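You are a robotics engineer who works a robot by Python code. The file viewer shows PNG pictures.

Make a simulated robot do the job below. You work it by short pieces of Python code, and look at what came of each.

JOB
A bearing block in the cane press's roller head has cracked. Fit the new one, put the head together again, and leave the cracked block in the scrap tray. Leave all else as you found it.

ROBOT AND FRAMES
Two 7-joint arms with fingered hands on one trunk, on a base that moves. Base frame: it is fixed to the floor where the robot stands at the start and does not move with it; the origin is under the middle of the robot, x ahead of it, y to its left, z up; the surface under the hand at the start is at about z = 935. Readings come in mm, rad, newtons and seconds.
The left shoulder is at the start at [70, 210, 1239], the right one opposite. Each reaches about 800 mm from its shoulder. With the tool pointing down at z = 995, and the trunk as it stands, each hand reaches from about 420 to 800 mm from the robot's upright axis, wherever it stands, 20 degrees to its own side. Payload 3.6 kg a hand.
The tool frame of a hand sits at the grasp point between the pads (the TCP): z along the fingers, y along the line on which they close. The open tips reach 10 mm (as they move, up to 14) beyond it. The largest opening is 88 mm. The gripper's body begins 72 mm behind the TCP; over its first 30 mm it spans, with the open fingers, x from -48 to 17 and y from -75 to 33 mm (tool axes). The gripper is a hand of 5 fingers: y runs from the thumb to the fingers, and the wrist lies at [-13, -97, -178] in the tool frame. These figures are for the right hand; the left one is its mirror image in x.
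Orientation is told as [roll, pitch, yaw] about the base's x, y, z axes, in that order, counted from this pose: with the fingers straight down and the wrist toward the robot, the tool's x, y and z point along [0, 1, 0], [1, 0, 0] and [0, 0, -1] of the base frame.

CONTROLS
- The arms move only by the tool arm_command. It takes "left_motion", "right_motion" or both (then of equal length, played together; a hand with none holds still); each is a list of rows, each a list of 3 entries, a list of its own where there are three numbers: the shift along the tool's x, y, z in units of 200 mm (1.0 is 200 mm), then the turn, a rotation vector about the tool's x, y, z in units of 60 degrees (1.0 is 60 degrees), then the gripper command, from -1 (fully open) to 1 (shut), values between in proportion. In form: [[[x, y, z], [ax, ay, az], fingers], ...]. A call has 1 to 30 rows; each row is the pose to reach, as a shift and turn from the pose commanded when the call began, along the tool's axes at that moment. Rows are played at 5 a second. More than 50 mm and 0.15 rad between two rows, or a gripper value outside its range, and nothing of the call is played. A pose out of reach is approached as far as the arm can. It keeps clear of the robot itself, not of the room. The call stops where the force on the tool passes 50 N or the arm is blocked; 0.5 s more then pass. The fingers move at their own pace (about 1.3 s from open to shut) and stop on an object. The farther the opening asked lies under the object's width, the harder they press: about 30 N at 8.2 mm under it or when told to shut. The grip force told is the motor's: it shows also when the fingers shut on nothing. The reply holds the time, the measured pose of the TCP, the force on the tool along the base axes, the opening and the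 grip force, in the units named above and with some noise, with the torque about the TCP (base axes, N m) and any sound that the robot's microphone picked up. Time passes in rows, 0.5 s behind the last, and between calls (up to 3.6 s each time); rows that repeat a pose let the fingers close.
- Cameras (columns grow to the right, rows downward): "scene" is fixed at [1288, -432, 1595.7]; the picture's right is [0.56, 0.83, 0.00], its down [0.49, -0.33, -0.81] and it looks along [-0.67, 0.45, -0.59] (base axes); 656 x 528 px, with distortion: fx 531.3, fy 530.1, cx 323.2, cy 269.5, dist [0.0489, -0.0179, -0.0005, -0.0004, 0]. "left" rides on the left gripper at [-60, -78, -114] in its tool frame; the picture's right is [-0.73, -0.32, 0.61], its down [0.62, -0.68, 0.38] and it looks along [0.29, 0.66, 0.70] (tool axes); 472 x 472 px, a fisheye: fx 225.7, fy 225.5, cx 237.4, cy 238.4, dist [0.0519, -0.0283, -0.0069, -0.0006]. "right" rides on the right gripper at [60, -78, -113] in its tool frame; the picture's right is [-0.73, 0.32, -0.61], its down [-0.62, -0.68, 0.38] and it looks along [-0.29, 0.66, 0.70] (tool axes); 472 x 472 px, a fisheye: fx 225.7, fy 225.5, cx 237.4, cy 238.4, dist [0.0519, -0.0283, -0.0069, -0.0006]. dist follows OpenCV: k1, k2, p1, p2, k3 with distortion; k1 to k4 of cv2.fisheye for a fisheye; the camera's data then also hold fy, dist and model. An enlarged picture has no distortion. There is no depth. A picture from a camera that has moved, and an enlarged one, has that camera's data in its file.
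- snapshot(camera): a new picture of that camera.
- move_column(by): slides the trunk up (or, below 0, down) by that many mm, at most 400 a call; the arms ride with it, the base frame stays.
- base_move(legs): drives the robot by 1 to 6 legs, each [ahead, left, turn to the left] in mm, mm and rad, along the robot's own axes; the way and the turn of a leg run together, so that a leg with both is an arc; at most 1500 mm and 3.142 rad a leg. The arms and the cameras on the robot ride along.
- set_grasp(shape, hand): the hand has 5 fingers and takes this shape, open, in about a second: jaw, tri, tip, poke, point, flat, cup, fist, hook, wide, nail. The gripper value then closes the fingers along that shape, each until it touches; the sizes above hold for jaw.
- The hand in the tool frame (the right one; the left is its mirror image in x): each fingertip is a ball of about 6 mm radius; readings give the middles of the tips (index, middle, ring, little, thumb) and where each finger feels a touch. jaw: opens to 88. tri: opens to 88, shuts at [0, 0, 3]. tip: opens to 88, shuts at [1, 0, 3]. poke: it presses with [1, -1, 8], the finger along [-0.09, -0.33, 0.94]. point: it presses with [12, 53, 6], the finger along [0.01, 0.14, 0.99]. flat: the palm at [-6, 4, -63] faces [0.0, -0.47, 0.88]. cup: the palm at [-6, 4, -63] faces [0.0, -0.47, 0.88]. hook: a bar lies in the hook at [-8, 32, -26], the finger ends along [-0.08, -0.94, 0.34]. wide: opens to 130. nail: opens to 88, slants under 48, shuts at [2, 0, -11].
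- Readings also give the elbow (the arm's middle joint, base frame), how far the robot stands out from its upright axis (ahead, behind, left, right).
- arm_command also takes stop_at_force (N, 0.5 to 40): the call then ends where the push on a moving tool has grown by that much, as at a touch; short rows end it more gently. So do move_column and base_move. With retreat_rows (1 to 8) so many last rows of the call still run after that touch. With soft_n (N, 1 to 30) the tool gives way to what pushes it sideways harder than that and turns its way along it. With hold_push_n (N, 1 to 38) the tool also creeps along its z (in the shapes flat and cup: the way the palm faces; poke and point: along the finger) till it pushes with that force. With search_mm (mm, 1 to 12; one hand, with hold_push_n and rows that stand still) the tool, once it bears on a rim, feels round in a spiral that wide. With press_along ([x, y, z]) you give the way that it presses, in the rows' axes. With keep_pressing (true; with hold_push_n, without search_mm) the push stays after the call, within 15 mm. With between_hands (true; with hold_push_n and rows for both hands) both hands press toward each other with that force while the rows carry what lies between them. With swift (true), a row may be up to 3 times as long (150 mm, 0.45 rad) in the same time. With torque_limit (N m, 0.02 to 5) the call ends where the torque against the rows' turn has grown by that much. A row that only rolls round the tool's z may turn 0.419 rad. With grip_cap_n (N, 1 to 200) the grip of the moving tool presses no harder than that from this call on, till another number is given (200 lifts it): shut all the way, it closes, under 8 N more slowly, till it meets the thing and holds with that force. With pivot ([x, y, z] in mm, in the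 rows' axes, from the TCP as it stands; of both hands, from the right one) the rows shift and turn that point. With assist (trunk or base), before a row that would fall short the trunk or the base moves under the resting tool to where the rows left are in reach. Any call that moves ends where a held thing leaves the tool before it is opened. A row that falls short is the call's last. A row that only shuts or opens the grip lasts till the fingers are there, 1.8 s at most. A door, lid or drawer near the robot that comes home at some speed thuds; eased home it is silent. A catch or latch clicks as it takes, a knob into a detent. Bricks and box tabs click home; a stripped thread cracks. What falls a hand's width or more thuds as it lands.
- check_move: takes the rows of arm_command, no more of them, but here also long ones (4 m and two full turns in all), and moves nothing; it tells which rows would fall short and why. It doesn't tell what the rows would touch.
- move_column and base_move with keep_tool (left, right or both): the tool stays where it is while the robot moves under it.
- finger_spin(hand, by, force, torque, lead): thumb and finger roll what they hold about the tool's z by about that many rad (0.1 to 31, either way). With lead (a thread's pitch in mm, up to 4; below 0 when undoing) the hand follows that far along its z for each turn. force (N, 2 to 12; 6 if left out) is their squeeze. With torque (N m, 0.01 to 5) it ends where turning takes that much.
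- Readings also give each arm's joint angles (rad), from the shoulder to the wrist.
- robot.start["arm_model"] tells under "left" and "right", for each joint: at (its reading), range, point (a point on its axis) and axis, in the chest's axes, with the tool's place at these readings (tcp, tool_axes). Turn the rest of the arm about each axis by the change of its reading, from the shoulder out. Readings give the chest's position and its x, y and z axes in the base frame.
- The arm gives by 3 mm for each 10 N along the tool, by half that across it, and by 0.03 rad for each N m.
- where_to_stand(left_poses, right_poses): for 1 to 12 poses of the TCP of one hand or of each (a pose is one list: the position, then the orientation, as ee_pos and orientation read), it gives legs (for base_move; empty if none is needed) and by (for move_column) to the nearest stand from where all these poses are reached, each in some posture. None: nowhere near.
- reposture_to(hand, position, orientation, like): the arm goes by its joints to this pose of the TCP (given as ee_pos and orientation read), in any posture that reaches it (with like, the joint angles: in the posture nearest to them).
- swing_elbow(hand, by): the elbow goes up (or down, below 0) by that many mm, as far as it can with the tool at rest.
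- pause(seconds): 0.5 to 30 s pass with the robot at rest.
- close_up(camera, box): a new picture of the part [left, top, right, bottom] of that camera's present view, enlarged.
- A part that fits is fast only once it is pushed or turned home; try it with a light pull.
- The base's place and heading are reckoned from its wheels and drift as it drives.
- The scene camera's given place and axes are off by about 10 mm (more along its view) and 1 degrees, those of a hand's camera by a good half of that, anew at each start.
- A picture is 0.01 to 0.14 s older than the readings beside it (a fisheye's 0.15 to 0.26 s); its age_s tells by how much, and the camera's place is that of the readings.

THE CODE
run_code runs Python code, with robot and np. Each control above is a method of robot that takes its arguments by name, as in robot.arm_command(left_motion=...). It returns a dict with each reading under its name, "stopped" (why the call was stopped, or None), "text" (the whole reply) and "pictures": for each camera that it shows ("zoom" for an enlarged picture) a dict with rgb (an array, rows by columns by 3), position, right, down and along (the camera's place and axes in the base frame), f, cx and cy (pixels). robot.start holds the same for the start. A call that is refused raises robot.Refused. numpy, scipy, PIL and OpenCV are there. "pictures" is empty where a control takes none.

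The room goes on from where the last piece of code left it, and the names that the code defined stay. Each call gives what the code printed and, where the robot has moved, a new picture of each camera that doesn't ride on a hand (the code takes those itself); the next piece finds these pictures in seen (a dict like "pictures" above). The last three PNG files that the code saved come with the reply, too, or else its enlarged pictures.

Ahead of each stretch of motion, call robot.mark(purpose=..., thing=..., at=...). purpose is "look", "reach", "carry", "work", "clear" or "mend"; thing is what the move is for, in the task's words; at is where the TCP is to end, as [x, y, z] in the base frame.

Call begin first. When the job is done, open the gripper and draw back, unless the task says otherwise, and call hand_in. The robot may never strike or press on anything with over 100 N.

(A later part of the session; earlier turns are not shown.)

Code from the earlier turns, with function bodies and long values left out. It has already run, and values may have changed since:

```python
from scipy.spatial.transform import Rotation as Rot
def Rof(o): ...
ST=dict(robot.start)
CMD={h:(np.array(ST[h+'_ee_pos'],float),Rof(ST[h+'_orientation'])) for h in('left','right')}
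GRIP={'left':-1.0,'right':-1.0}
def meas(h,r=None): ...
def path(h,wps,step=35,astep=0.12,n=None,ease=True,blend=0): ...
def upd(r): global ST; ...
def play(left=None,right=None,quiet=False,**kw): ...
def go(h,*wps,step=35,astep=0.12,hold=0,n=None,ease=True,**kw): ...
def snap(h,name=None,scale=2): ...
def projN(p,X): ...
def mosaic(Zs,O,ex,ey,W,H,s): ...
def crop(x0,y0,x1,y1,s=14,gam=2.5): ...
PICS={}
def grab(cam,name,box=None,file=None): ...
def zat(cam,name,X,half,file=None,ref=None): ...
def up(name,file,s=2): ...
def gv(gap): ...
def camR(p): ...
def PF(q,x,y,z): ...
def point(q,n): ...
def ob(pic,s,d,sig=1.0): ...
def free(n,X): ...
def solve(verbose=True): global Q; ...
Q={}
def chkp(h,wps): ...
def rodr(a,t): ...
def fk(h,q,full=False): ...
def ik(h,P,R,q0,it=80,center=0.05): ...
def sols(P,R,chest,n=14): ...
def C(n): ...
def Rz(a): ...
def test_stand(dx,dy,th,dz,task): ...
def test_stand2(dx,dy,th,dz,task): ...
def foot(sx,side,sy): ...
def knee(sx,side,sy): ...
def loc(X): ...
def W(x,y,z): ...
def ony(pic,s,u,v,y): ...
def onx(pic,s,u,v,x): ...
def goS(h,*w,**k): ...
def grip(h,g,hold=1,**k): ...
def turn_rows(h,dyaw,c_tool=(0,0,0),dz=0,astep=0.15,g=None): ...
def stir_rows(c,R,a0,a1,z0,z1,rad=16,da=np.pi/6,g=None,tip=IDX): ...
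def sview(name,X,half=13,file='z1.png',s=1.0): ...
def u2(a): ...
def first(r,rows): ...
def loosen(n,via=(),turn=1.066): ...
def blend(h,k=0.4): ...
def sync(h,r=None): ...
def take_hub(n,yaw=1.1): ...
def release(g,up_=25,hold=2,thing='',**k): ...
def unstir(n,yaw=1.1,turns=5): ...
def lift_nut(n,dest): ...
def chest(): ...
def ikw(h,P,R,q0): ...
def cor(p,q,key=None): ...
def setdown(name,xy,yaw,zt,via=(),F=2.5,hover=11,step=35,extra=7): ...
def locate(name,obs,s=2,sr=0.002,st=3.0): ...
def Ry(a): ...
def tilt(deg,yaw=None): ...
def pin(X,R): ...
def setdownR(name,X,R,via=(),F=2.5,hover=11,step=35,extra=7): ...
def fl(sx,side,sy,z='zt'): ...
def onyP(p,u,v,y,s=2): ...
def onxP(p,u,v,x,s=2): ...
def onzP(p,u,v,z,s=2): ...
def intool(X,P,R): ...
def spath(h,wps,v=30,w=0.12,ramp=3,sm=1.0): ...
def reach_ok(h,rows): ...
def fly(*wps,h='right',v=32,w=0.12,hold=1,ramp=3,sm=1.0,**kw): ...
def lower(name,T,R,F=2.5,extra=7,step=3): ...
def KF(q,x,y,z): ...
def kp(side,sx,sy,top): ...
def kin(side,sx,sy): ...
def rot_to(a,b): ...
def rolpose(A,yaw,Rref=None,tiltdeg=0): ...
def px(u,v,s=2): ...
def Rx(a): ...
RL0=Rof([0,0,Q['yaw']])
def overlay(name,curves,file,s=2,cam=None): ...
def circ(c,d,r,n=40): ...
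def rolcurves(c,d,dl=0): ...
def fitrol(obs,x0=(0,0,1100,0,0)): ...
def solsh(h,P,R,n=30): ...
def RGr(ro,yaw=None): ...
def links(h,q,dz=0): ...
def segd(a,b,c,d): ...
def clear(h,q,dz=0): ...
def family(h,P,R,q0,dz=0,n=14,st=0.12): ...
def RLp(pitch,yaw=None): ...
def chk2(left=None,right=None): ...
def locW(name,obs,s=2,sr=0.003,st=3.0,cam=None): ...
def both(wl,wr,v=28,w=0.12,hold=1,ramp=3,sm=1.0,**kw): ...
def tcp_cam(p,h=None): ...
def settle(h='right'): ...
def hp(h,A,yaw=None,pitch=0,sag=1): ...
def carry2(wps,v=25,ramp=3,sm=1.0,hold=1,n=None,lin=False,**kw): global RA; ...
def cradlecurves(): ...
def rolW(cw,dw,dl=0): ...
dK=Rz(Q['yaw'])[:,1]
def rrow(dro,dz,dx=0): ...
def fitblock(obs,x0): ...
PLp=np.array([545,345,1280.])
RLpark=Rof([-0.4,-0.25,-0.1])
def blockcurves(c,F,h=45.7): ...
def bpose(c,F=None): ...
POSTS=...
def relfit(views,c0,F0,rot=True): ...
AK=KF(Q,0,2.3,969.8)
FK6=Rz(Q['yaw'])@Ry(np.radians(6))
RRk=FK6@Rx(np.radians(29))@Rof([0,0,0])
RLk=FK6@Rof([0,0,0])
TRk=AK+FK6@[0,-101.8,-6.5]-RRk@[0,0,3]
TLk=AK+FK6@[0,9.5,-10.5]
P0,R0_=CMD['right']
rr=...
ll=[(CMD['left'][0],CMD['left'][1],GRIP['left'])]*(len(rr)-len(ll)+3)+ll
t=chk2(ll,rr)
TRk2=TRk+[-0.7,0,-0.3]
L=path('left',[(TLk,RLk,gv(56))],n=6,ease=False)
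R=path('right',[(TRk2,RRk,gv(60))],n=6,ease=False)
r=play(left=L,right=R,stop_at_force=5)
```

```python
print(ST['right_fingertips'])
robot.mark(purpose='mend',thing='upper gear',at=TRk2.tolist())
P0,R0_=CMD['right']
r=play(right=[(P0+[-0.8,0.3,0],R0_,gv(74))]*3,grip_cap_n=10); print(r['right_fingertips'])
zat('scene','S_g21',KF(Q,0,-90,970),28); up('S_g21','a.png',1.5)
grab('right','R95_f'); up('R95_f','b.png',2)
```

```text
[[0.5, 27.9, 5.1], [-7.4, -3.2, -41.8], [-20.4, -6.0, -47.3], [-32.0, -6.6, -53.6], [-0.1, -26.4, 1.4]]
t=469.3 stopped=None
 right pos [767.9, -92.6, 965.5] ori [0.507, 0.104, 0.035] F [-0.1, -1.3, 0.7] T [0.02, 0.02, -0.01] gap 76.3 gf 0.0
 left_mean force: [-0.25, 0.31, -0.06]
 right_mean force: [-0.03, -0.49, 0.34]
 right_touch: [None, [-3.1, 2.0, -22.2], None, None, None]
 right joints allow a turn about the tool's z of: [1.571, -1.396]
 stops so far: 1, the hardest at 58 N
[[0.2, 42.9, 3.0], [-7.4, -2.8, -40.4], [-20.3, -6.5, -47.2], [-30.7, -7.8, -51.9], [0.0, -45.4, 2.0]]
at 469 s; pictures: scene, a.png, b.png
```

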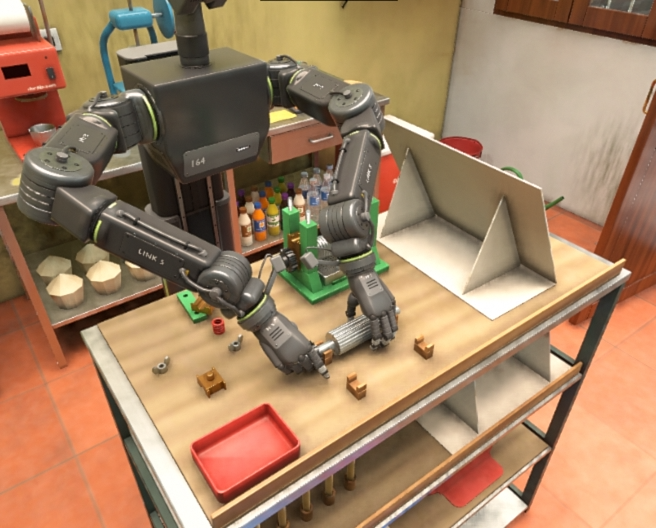

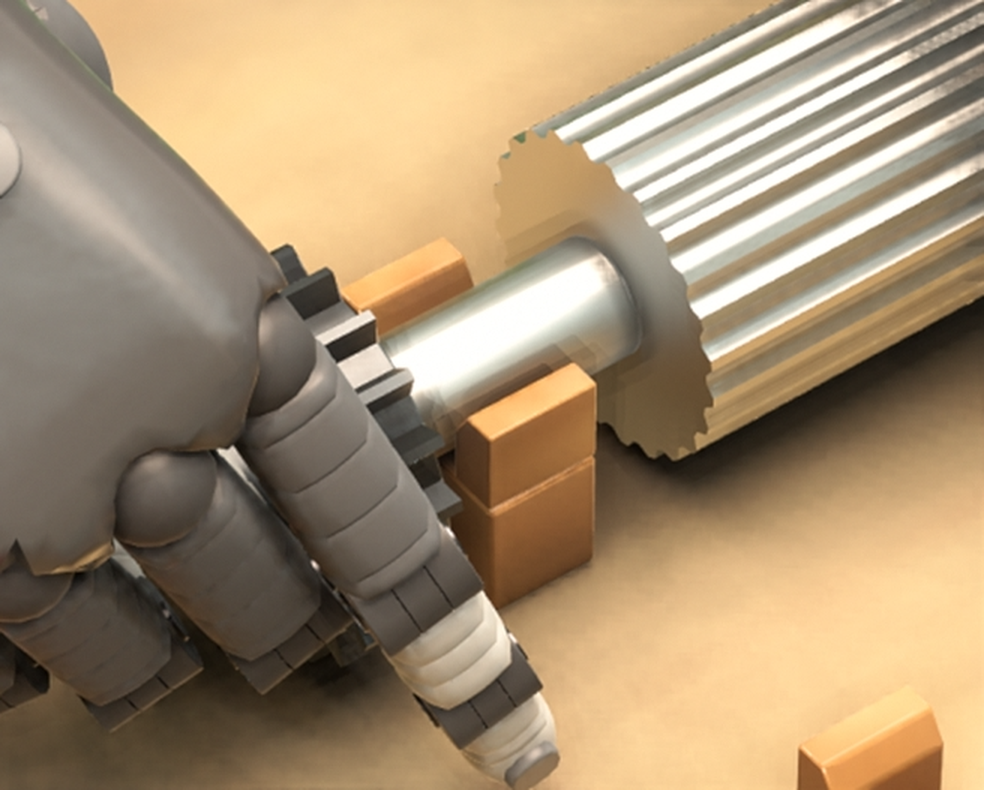

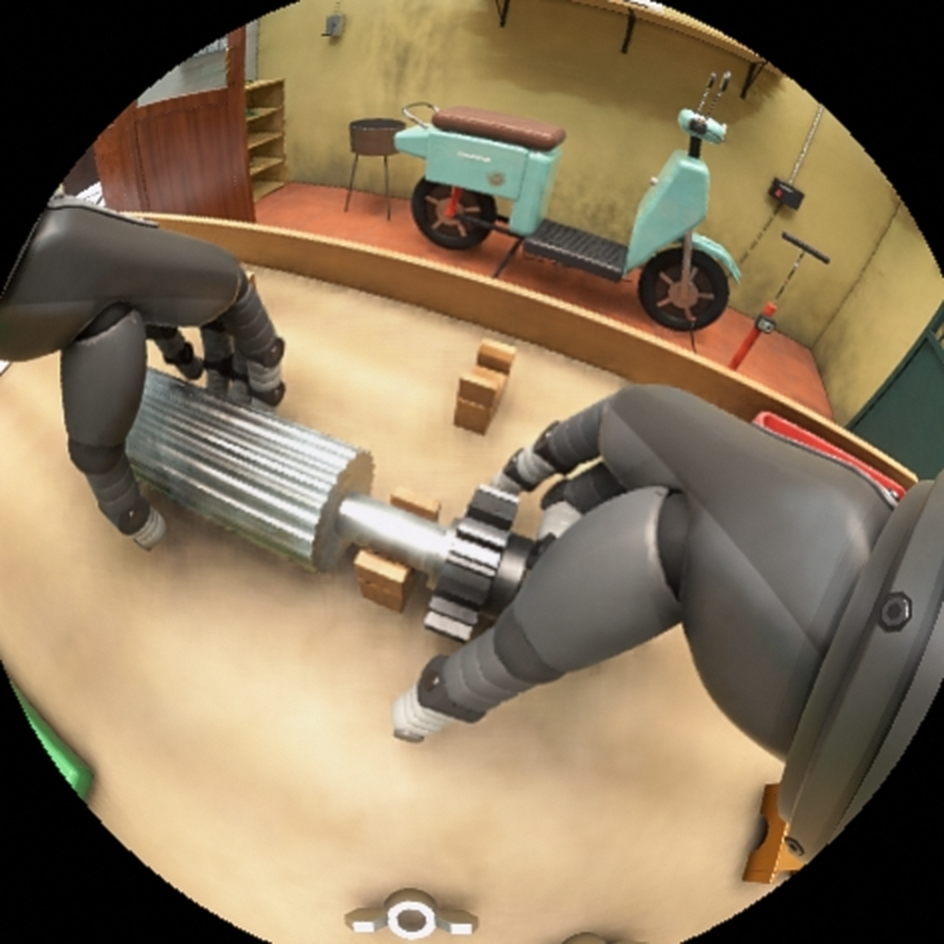

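```python
settle('right'); P0,R0_=CMD['right']; xax=FK6[:,0]; cw=P0+R0_@[0,0,3]
R1=Rot.from_rotvec(xax*np.radians(4)).as_matrix()@R0_; T=cw+[0,0.3,1.2]-R1@[0,0,3]
robot.mark(purpose='reach',thing='upper gear',at=T.tolist())
r=play(right=[(T,R1,gv(74)),(T,R1,gv(62))]+[(T,R1,1)]*4,grip_cap_n=10); print(r['right_fingertips'])
assert r['right_finger_gap']<42 and r['right_touch'][1] is None
settle('left'); PL=CMD['left'][0]+[-0.8,-1.5,0]
robot.mark(purpose='reach',thing='upper roller',at=PL.tolist())
r=play(left=[(PL,CMD['left'][1],1)]*4,grip_cap_n=200); print(r['left_fingertips'],r['right_mean force'])
zat('right','R96_g',AK+FK6@[0,-90,0],75); overlay('R96_g',rolW(AK,dK)+cradlecurves(),'b.png',2,cam=cor(PICS['R96_g'],Q))
zat('scene','S_g22',KF(Q,0,-40,975),55); up('S_g22','a.png',1.5)
```

```text
t=472.6 stopped=None
 right pos [767.3, -92.4, 964.6] ori [0.574, 0.105, 0.035] F [0.9, 0.4, -0.9] T [0.0, 0.04, -0.01] gap 36.6 gf 10.1
 left_mean force: [-0.08, 0.01, 0.08]
 right_mean force: [0.19, -0.09, -0.08]
 right_touch: [[0.0, 22.0, 2.9], None, None, None, [0.2, -21.2, 2.2]]
 right joints allow a turn about the tool's z of: [1.571, -1.396]
 stops so far: 1, the hardest at 58 N
[[0.6, 25.7, 2.6], [-6.4, -2.6, -48.9], [-21.0, -6.0, -53.1], [-30.4, -6.5, -58.3], [-0.2, -24.3, 2.4]]
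t=474.2 stopped=None
 left pos [764.9, 20.2, 958.1] ori [0.0, 0.104, 0.029] F [-1.6, 0.8, 0.2] T [0.02, -0.1, -0.22] gap 31.3 gf 30.4
 left_mean force: [0.42, -0.08, 0.18]
 left_touch: [[-3.8, 17.6, 0.1], [9.2, 16.6, 0.0], [23.3, 18.0, -1.9], [35.9, 21.3, -10.4], [0.0, -21.3, -2.7]]
 right_mean force: [-0.04, 0.7, -0.02]
 right_touch: [[-0.7, 21.9, 3.1], None, None, None, [0.3, -20.8, 1.6]]
 left joints allow a turn about the tool's z of: [1.047, -0.698]
 stops so far: 1, the hardest at 58 N
[[-3.7, 19.2, 3.2], [9.4, 19.9, 2.1], [22.8, 21.6, -0.2], [36.6, 23.7, -9.8], [-0.7, -21.9, 1.7]] [-0.04, 0.7, -0.02]
at 474 s; pictures: scene, b.png, a.png
```

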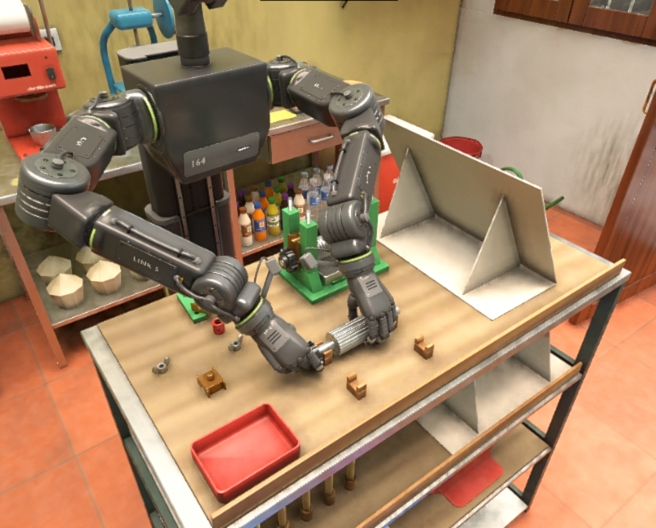

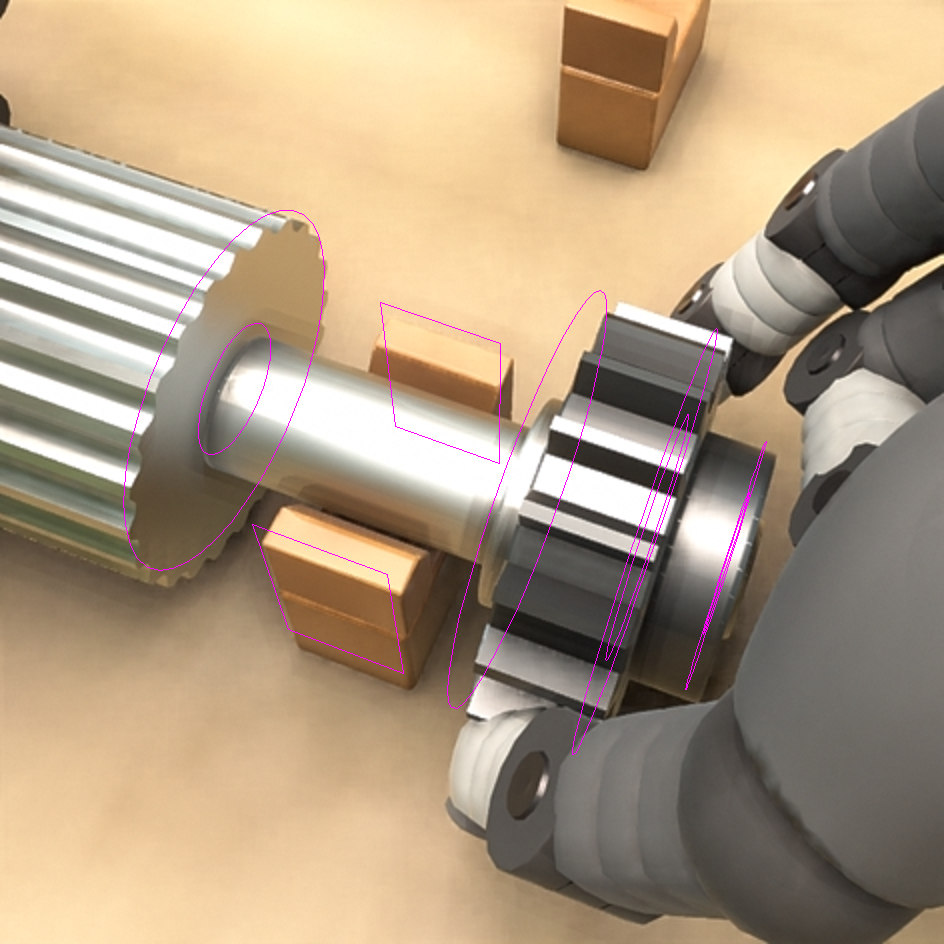

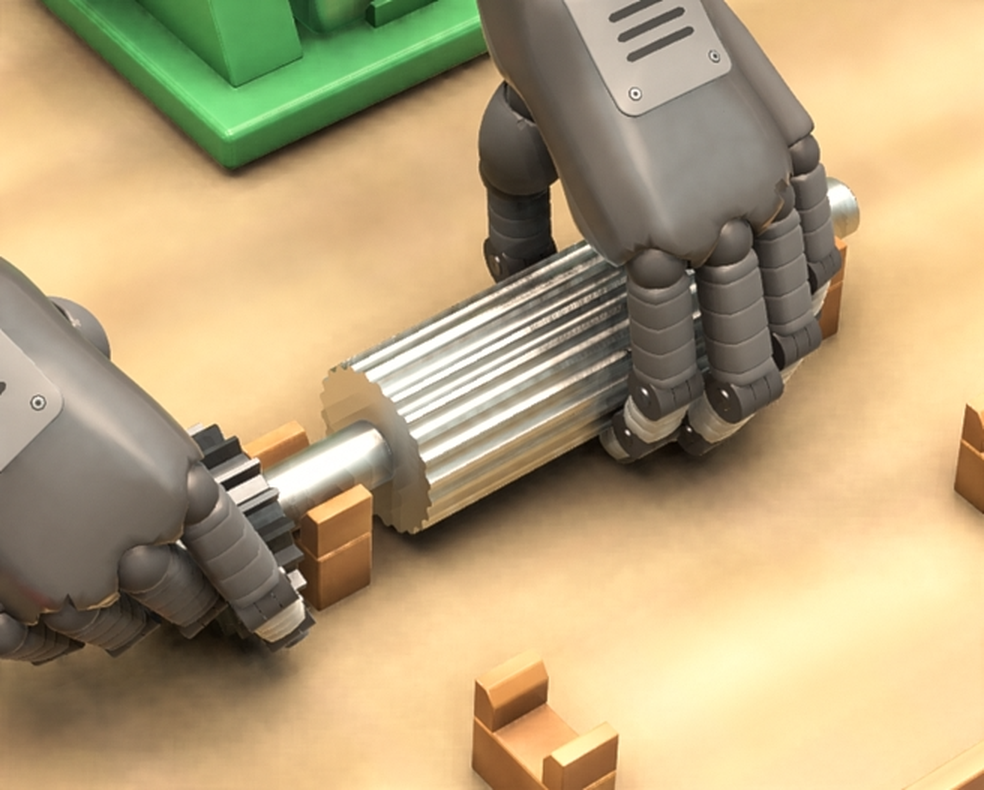

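```python
settle('left'); settle('right')
HOLD={h:(FK6.T@(CMD[h][0]-AK),FK6.T@CMD[h][1]) for h in('left','right')}; print({h:HOLD[h][0].round(1) for h in HOLD})
SAG={'left':np.array([0,-0.3,0.0]),'right':np.array([-1.8,0.4,1.0])}
RA=np.r_[AK,6,0]
robot.mark(purpose='carry',thing='upper roller',at=hp('left',W(0,0,1060))[0].tolist())
r=carry2([(AK+[0,0,22],6,1)],v=8,ramp=2,hold=0,quiet=True); assert not r['stopped']
print(r['left_force'],r['right_force'],r['left_finger_gap'],r['right_finger_gap']); assert r['right_finger_gap']>30 and r['left_force'][2]<-9
r=carry2([(KF(Q,0,2,1060),6,1),(KF(Q,-14,4,1128),6,1),(W(85,-4,1164),2,1),(W(0,0,1166),0,1),(W(0,0,1120),0,1)],v=20,ramp=4,hold=2)
print(r['left_fingertips'],r['right_fingertips'],r['chest position'])
zat('right','R97_g',W(0,-80,1110),85); overlay('R97_g',rolW(W(0,0,1120),dK)+POSTS,'a.png',2,cam=cor(PICS['R97_g'],Q))
zat('scene','S_g23',W(0,-5,1110),50); overlay('S_g23',rolW(W(0,0,1120),dK)+POSTS,'c.png',1.5)
grab('left','L17_f'); up('L17_f','b.png',2)
```

```text
{'left': array([ -0.1,  10. , -11.5]), 'right': array([  -1.5, -103.8,   -4.1])}
elbows [467.9, 225.7, 1236.5] [458.0, -365.1, 1234.9] (array([ 473.,  223., 1234.]), 67, 86)
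[-1.9, -0.9, -12.2] [1.9, -0.1, -2.7] 26.7 35.9
t=481.2 stopped=None
 left pos [561.0, 102.3, 1111.0] ori [-0.002, -0.004, 0.029] F [-1.1, 2.7, -13.0] T [0.03, -0.1, -0.23] gap 26.0 gf 29.7
 right pos [564.3, -10.0, 1116.5] ori [0.575, 0.007, 0.035] F [2.7, -3.1, -2.4] T [-0.01, 0.05, 0.05] gap 36.0 gf 10.3
 left_mean force: [-1.57, 2.63, -13.09]
 left_touch: [[-6.1, 16.8, -1.3], [10.0, 15.8, -0.4], [23.7, 17.3, -2.4], [35.0, 20.5, -11.2], [-0.3, -21.1, -6.0]]
 right_mean force: [2.06, -3.03, -3.14]
 right_touch: [[-1.0, 23.4, 3.0], None, None, None, [-1.3, -20.0, 1.8]]
 left joints allow a turn about the tool's z of: [2.443, -1.571]
 right joints allow a turn about the tool's z of: [2.443, -2.967]
 stops so far: 1, the hardest at 58 N
elbows [368.7, 374.8, 1380.0] [404.1, -400.1, 1323.2] (array([ 372.,  375., 1377.]), 135, 184)
[[-5.4, 18.3, 3.4], [9.1, 19.2, 2.7], [22.5, 20.2, -0.4], [35.1, 23.7, -10.0], [-0.2, -21.9, 1.8]] [[-1.0, 25.9, 2.3], [-7.7, -2.3, -49.3], [-21.5, -3.9, -54.5], [-30.5, -5.1, -59.5], [-1.1, -23.6, 1.8]] [117.2, 6.1, 1210.5]
at 481 s; pictures: scene, a.png, c.png, b.png
```

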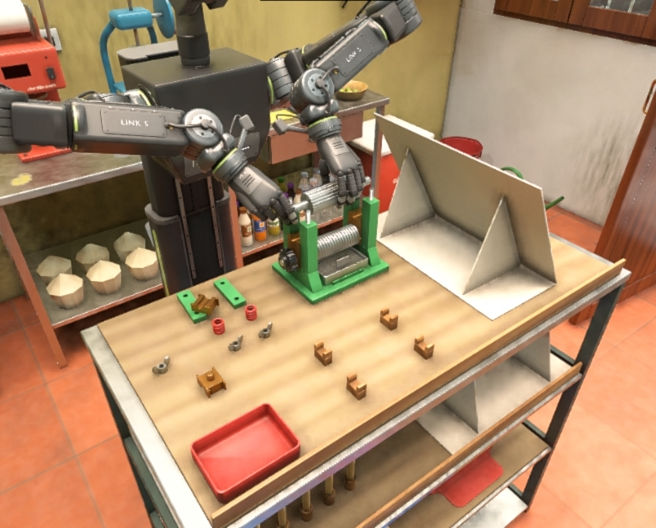

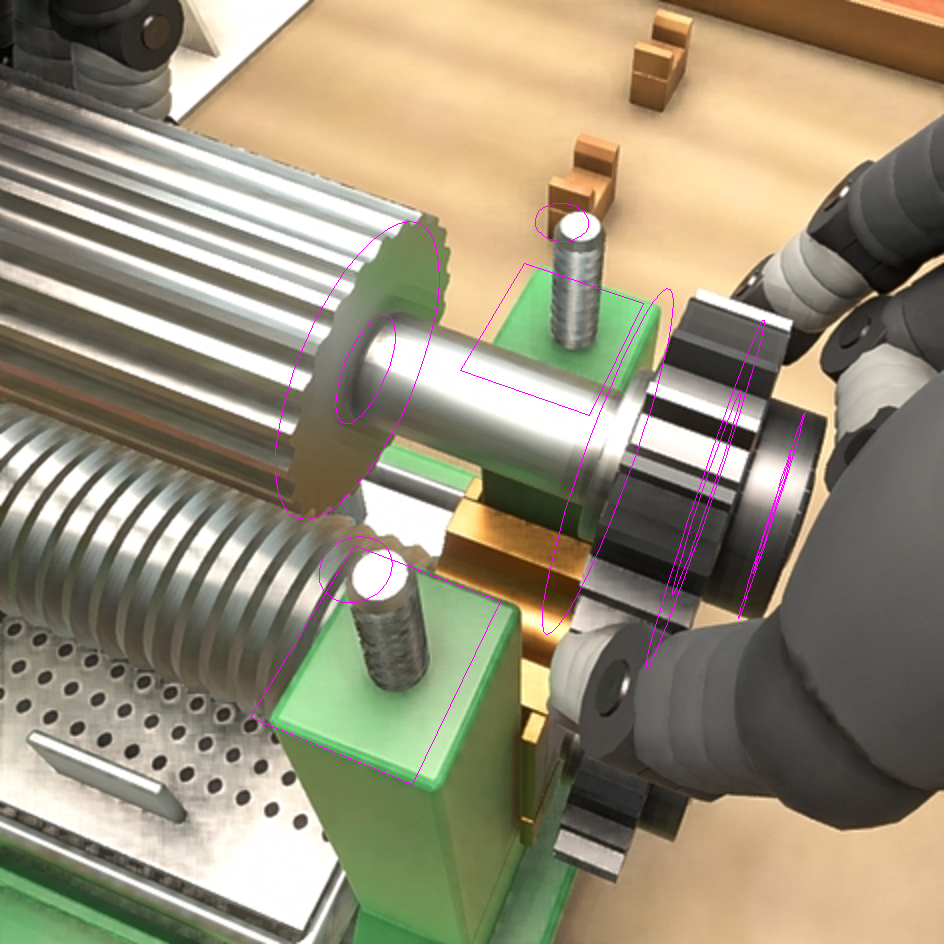

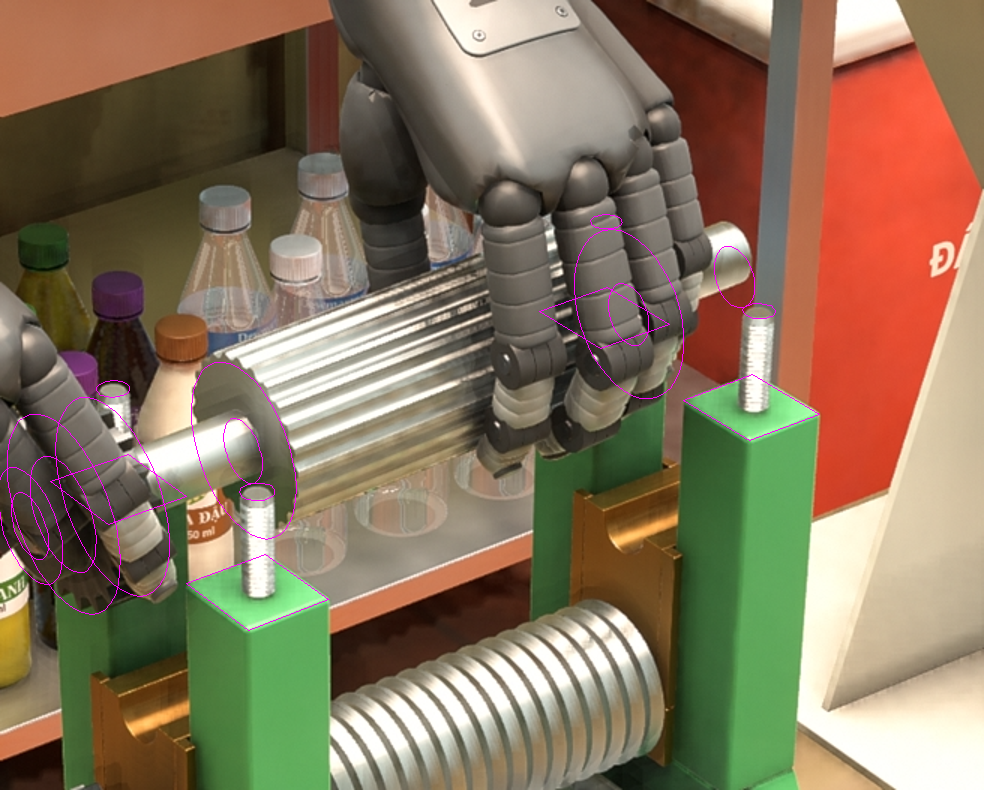

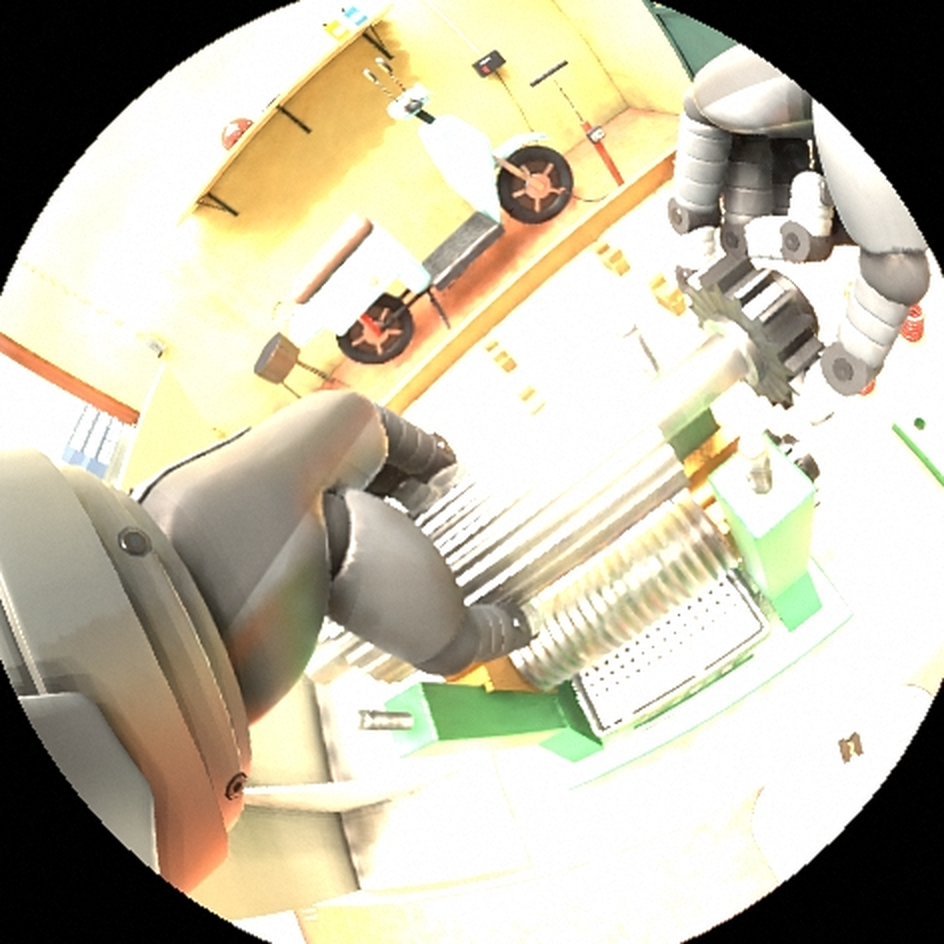

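```python
SAG={'left':np.array([2.5,0.3,-2.8]),'right':np.array([-1.3,-0.3,0.3])}
r=carry2([(W(0,0,1086),0,1)],v=8,ramp=2,hold=2)
zat('right','R98_g',W(0,-75,1080),70); overlay('R98_g',rolW(W(0,0,1086),dK)+POSTS,'a.png',2,cam=cor(PICS['R98_g'],Q))
zat('scene','S_g24',W(0,-5,1080),48); overlay('S_g24',rolW(W(0,0,1086),dK)+POSTS,'c.png',1.5)
zat('left','L18_g',W(-5,-62,1075),55); up('L18_g','b.png',2)
```

```text
t=483.1 stopped=None
 left pos [564.2, 101.6, 1072.5] ori [-0.002, -0.003, 0.03] F [-1.5, -0.2, -12.3] T [0.0, -0.05, -0.18] gap 25.1 gf 30.4
 right pos [564.3, -11.0, 1082.2] ori [0.575, 0.007, 0.035] F [2.2, 0.5, -3.0] T [-0.02, 0.04, -0.02] gap 36.1 gf 9.7
 left_mean force: [-1.36, -0.78, -12.97]
 left_touch: [[-7.4, 17.0, -1.0], [7.5, 16.0, 1.3], [22.8, 16.6, -2.0], [36.4, 21.6, -10.8], [-0.6, -20.5, -6.1]]
 right_mean force: [1.8, 0.13, -3.9]
 right_touch: [[-0.6, 23.3, 3.1], None, None, None, [-0.6, -20.3, 2.3]]
 left joints allow a turn about the tool's z of: [2.443, -1.745]
 right joints allow a turn about the tool's z of: [2.443, -6.283]
 stops so far: 1, the hardest at 58 N
elbows [383.1, 374.3, 1365.2] [414.1, -400.5, 1301.5] (array([ 388.,  371., 1361.]), 109, 151)
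at 483 s; pictures: scene, a.png, c.png, b.png
```

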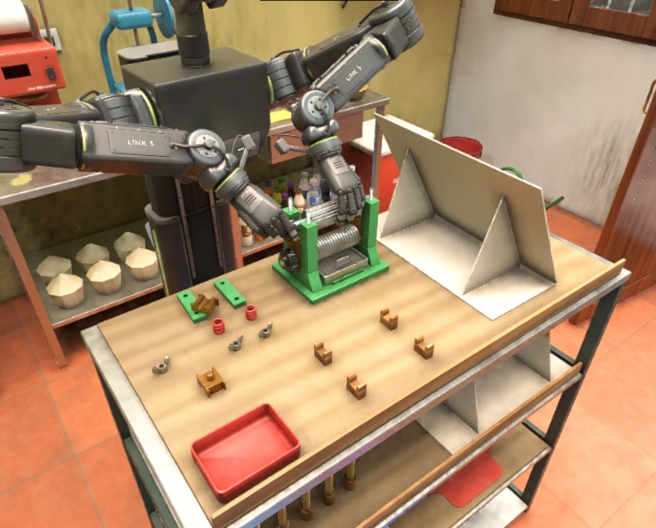

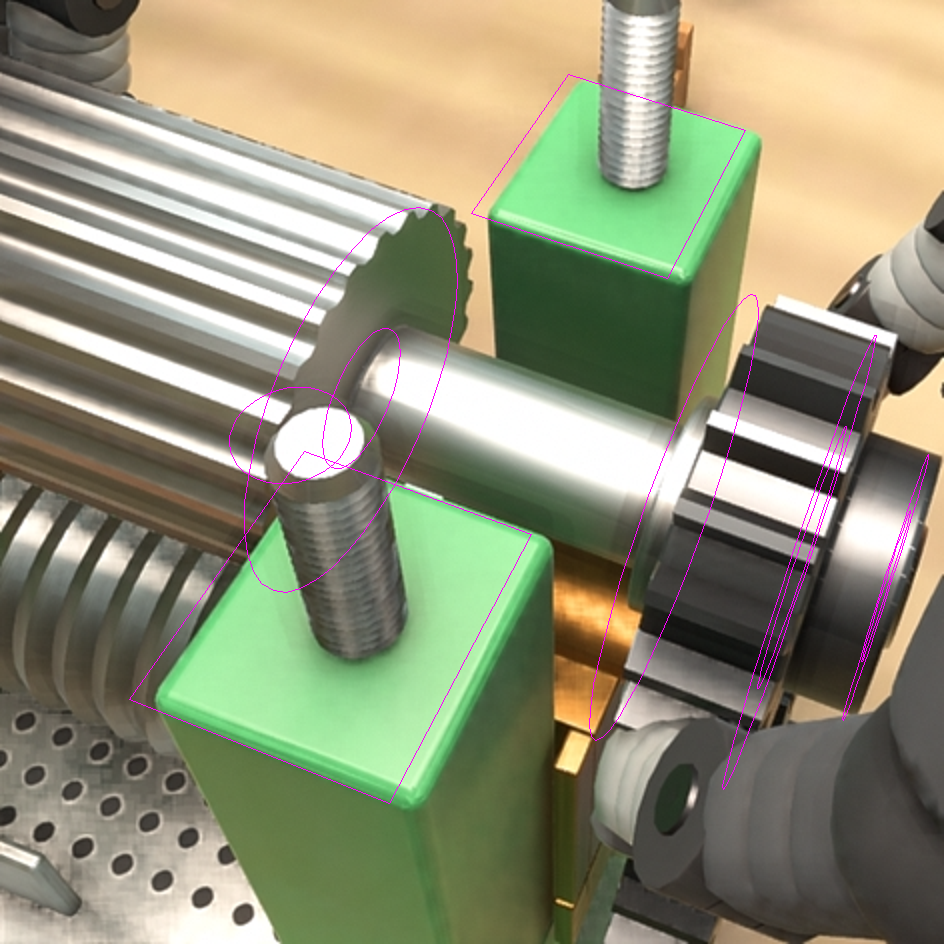

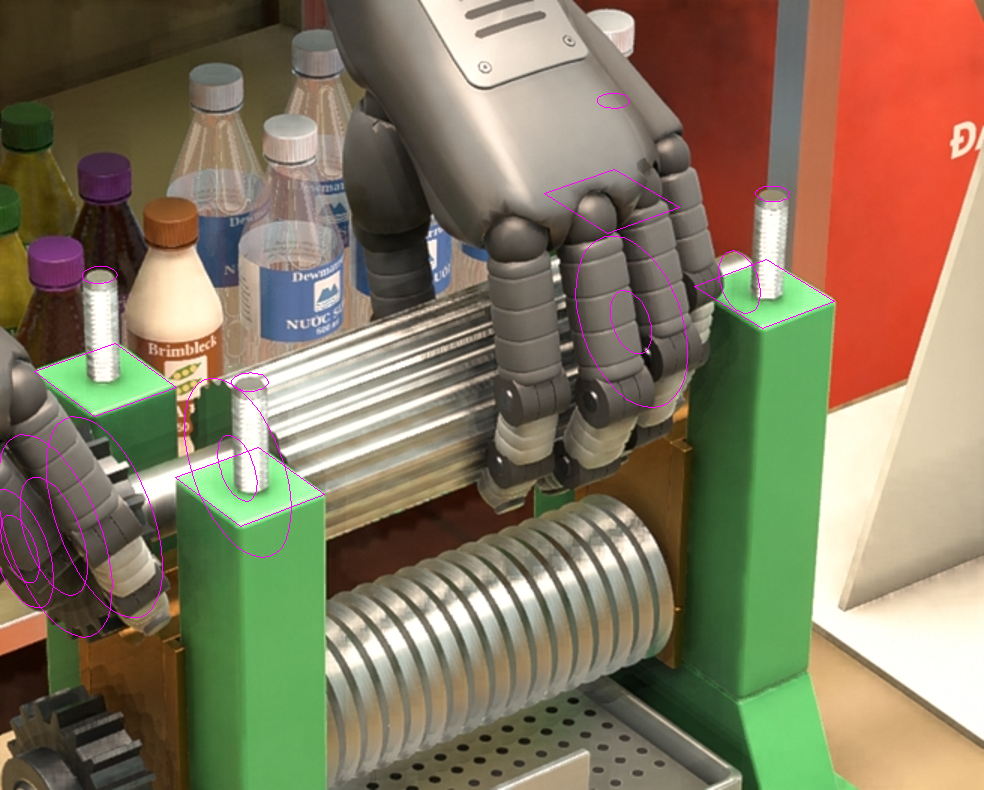

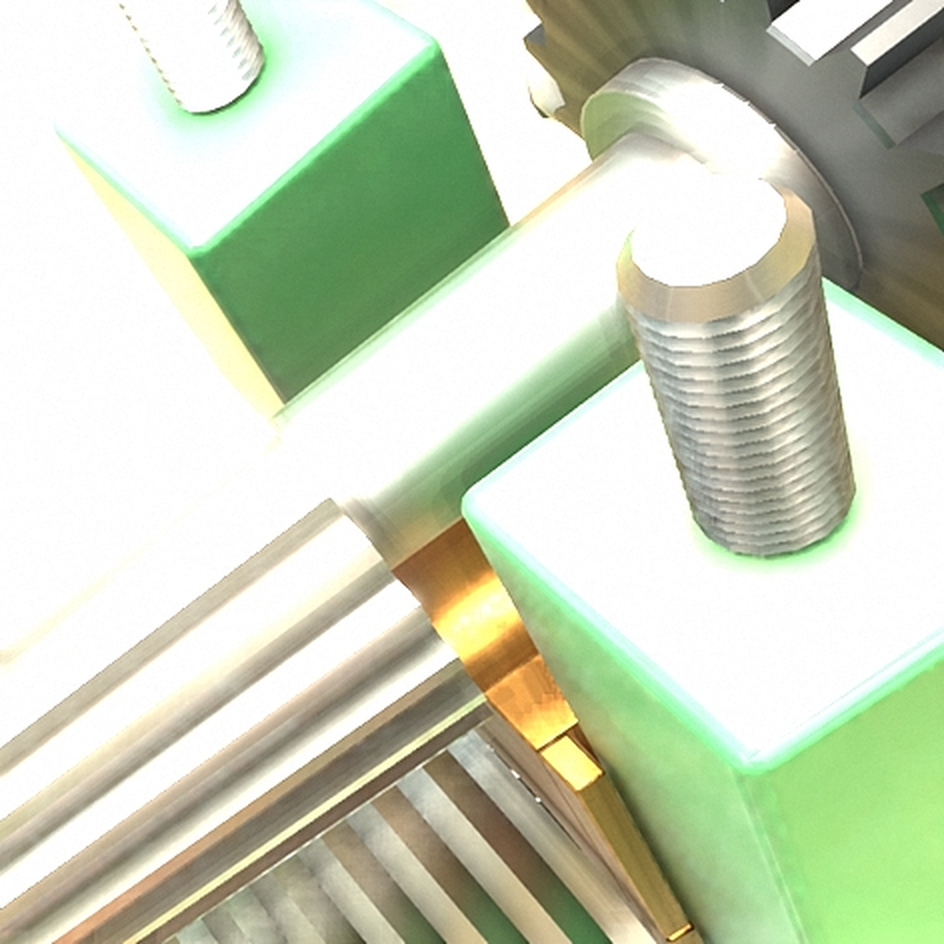

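```python
SAG={'left':np.array([2.0,-0.3,-2.2]),'right':np.array([-1.5,-0.7,0.3])}
r=carry2([(W(0,0,1056),0,1)],v=2.5,lin=True,hold=0,stop_at_force=5)
r=upd(robot.pause(seconds=0.5)); print(r['left_mean force'],r['right_mean force'])
zat('right','R99_g',W(0,-80,1060),75); up('R99_g','a.png',2)
zat('scene','S_g25',W(0,-5,1060),48); overlay('S_g25',rolW(W(0,0,1059.5),dK)+POSTS,'c.png',1.5)
zat('left','L19_g',W(-5,-70,1055),65); up('L19_g','b.png',2)
```

```text
t=486.3 stopped=stopped in row 12 (left hand): the force on the tool changed by as much as was asked; the commanded pose now lies on the row's line, as far along as the tool got
 left pos [563.4, 102.0, 1045.7] ori [-0.002, -0.001, 0.03] F [-2.2, 1.8, -11.5] T [-0.04, -0.1, -0.23] gap 26.1 gf 30.1
 right pos [564.5, -11.4, 1055.4] ori [0.575, 0.005, 0.035] F [0.3, -2.3, -3.1] T [-0.01, 0.04, 0.0] gap 36.5 gf 9.9
 left_touch: [[-4.9, 17.7, -1.4], [7.7, 14.5, 0.7], [23.2, 17.0, -2.3], [34.5, 20.9, -11.1], [-0.3, -20.8, -5.8]]
 right_touch: [[0.0, 22.4, 2.6], None, None, None, [-0.5, -20.4, 2.6]]
 left joints allow a turn about the tool's z of: [0.873, -1.745]
 right joints allow a turn about the tool's z of: [2.443, -6.283]
 stops so far: 1, the hardest at 58 N
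 stopped in row 12 (left hand): the force on the tool changed by as much as was asked; the commanded pose now lies on the row's line, as far along as the tool got
elbows [395.2, 370.1, 1346.2] [423.4, -394.6, 1290.8] (array([ 398.,  366., 1347.]), 92, 130)
[-2.34, 1.25, -12.59] [0.13, -1.72, -2.34]
at 487 s; pictures: scene, a.png, c.png, b.png
```

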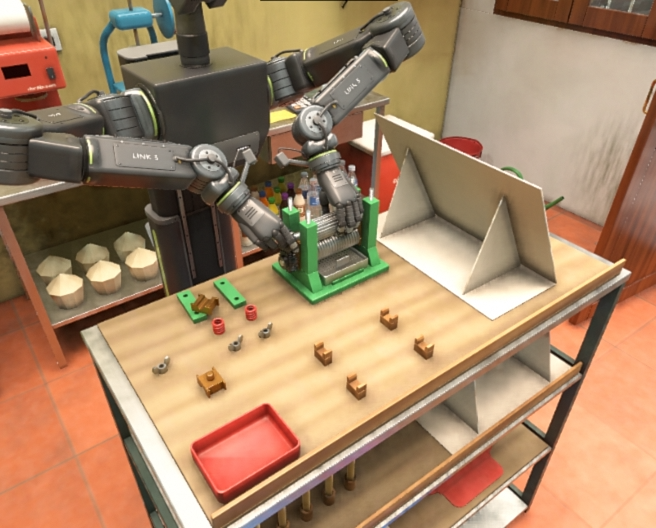

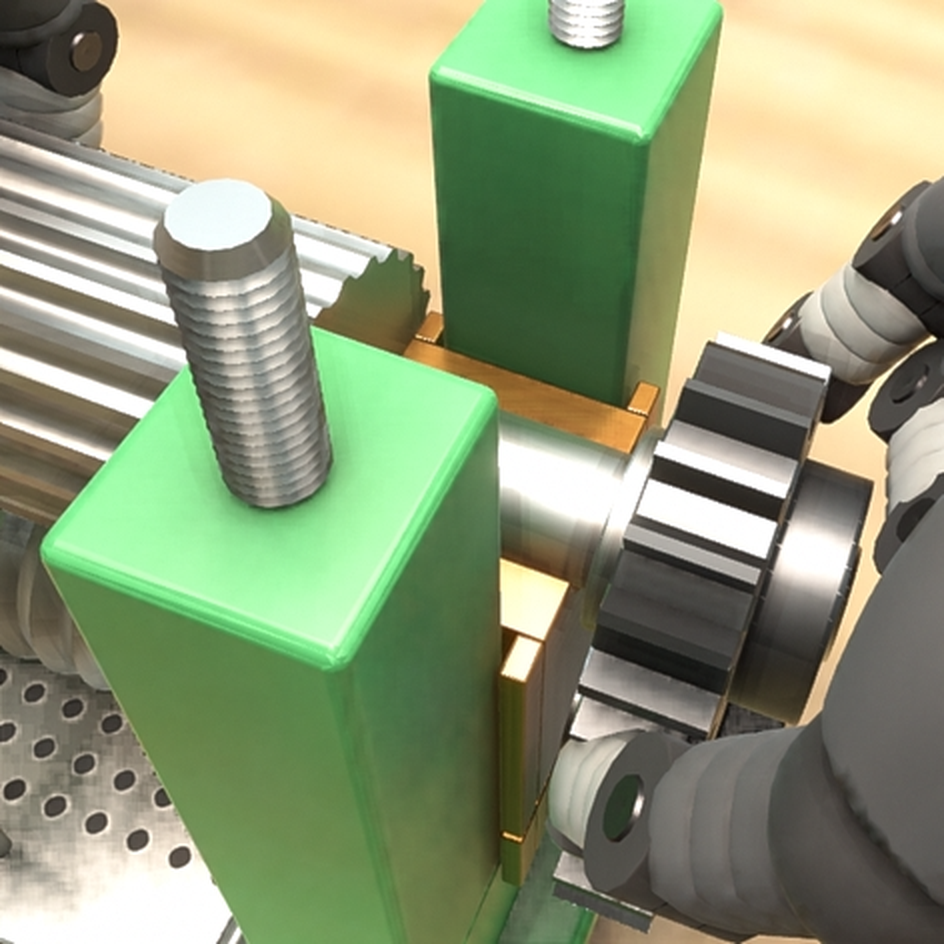

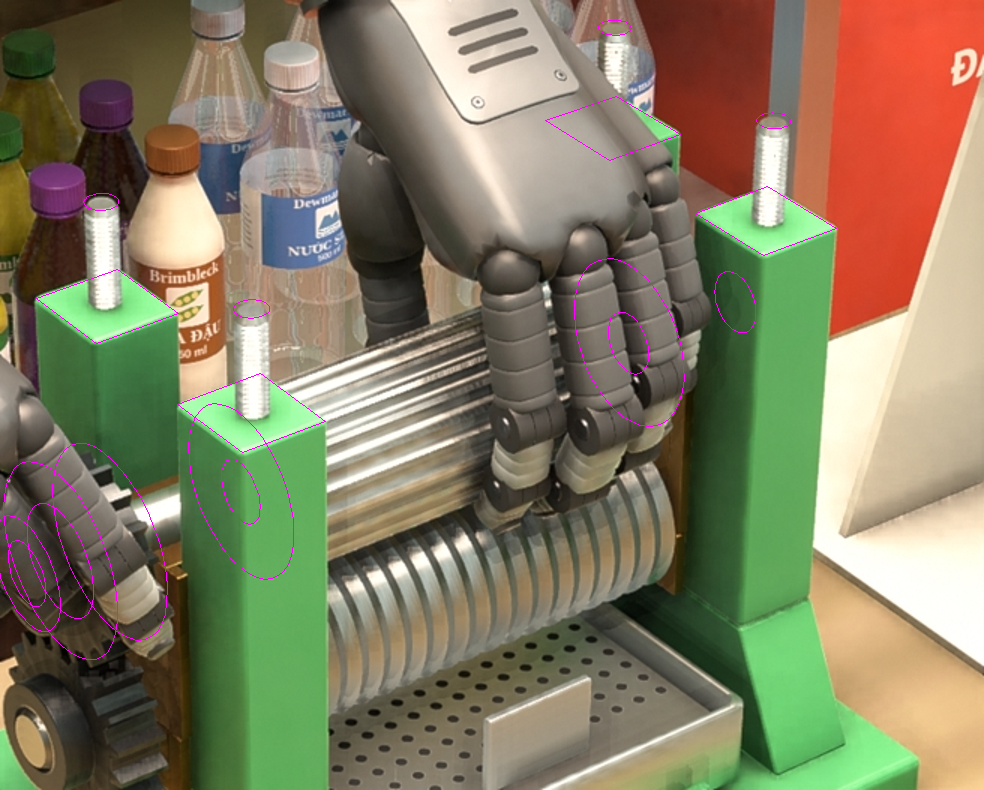

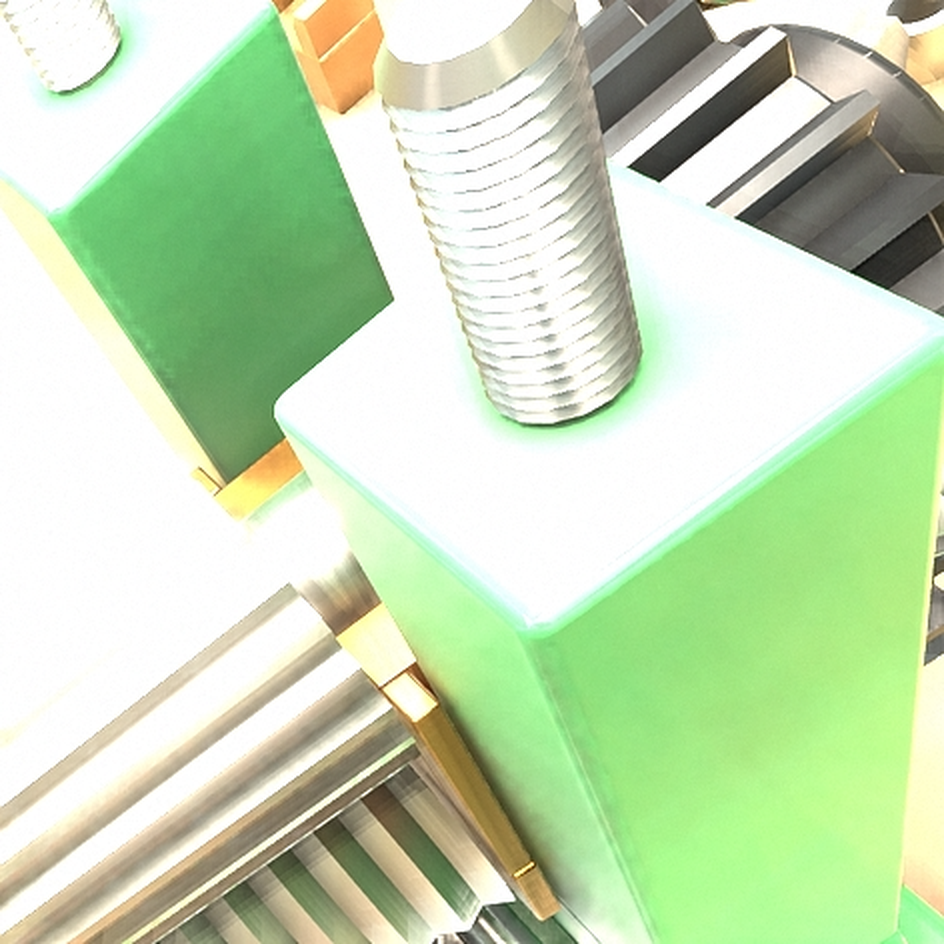

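```python
PL,RLm=meas('left'); PR,RRm=meas('right')
CMD['left']=(PL+[0.3,-0.2,0.8],RLm); CMD['right']=(PR+[0,0.2,0.4],RRm); PL=CMD['left'][0]; PR=CMD['right'][0]
robot.mark(purpose='clear',thing='upper roller',at=PLp.tolist())
r=play(left=[(PL,RLm,gv(62))]*4,right=[(PR,RRm,gv(64))]*4,quiet=True); assert not r['stopped']
print(r['left_finger_gap'],r['right_finger_gap'],r['right_touch'] if 'right_touch' in r else None)
r=both([(PL+[0,-1,60],RL0),(PL+[0,0,150],RL0),(np.array([560,190,1285.]),Rof([-0.2,-0.2,0])),(PLp,RLpark)],[(PR+[0,-8,35],RRm),(PR+[5,-50,75],Rof([0.3,0,0.2]))],v=30,hold=0)
print(r['left_elbow'],r['left_joint angles'])
zat('scene','S_g26',W(0,-100,1040),26); up('S_g26','c.png',1.5)
grab('left','L20_f'); zat('left','L20_p',W(0,80,1050),26); up('L20_p','b.png',2)
zat('right','R100_tb',np.array([545,-180,960.]),50); up('R100_tb','a.png',2)
```

```text
61.3 65.1 [None, [-2.3, 3.0, -23.0], None, None, None]
t=494.6 stopped=None
 left pos [544.9, 344.9, 1280.6] ori [-0.393, -0.248, -0.098] F [0.2, -0.2, 0.1] T [-0.03, -0.02, -0.01] gap 61.3 gf 0.1
 right pos [567.5, -62.3, 1129.0] ori [0.297, -0.002, 0.193] F [0.3, 0.1, -0.3] T [0.03, 0.01, -0.01] gap 65.1 gf 0.1
 left joints allow a turn about the tool's z of: [1.222, -1.222]
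 right joints allow a turn about the tool's z of: [1.92, -2.269]
 stops so far: 1, the hardest at 58 N
[185.0, 524.3, 1261.3] [2.402, 1.435, -1.791, 1.934, 1.909, -1.119, 0.473]
at 495 s; pictures: scene, c.png, b.png, a.png
```

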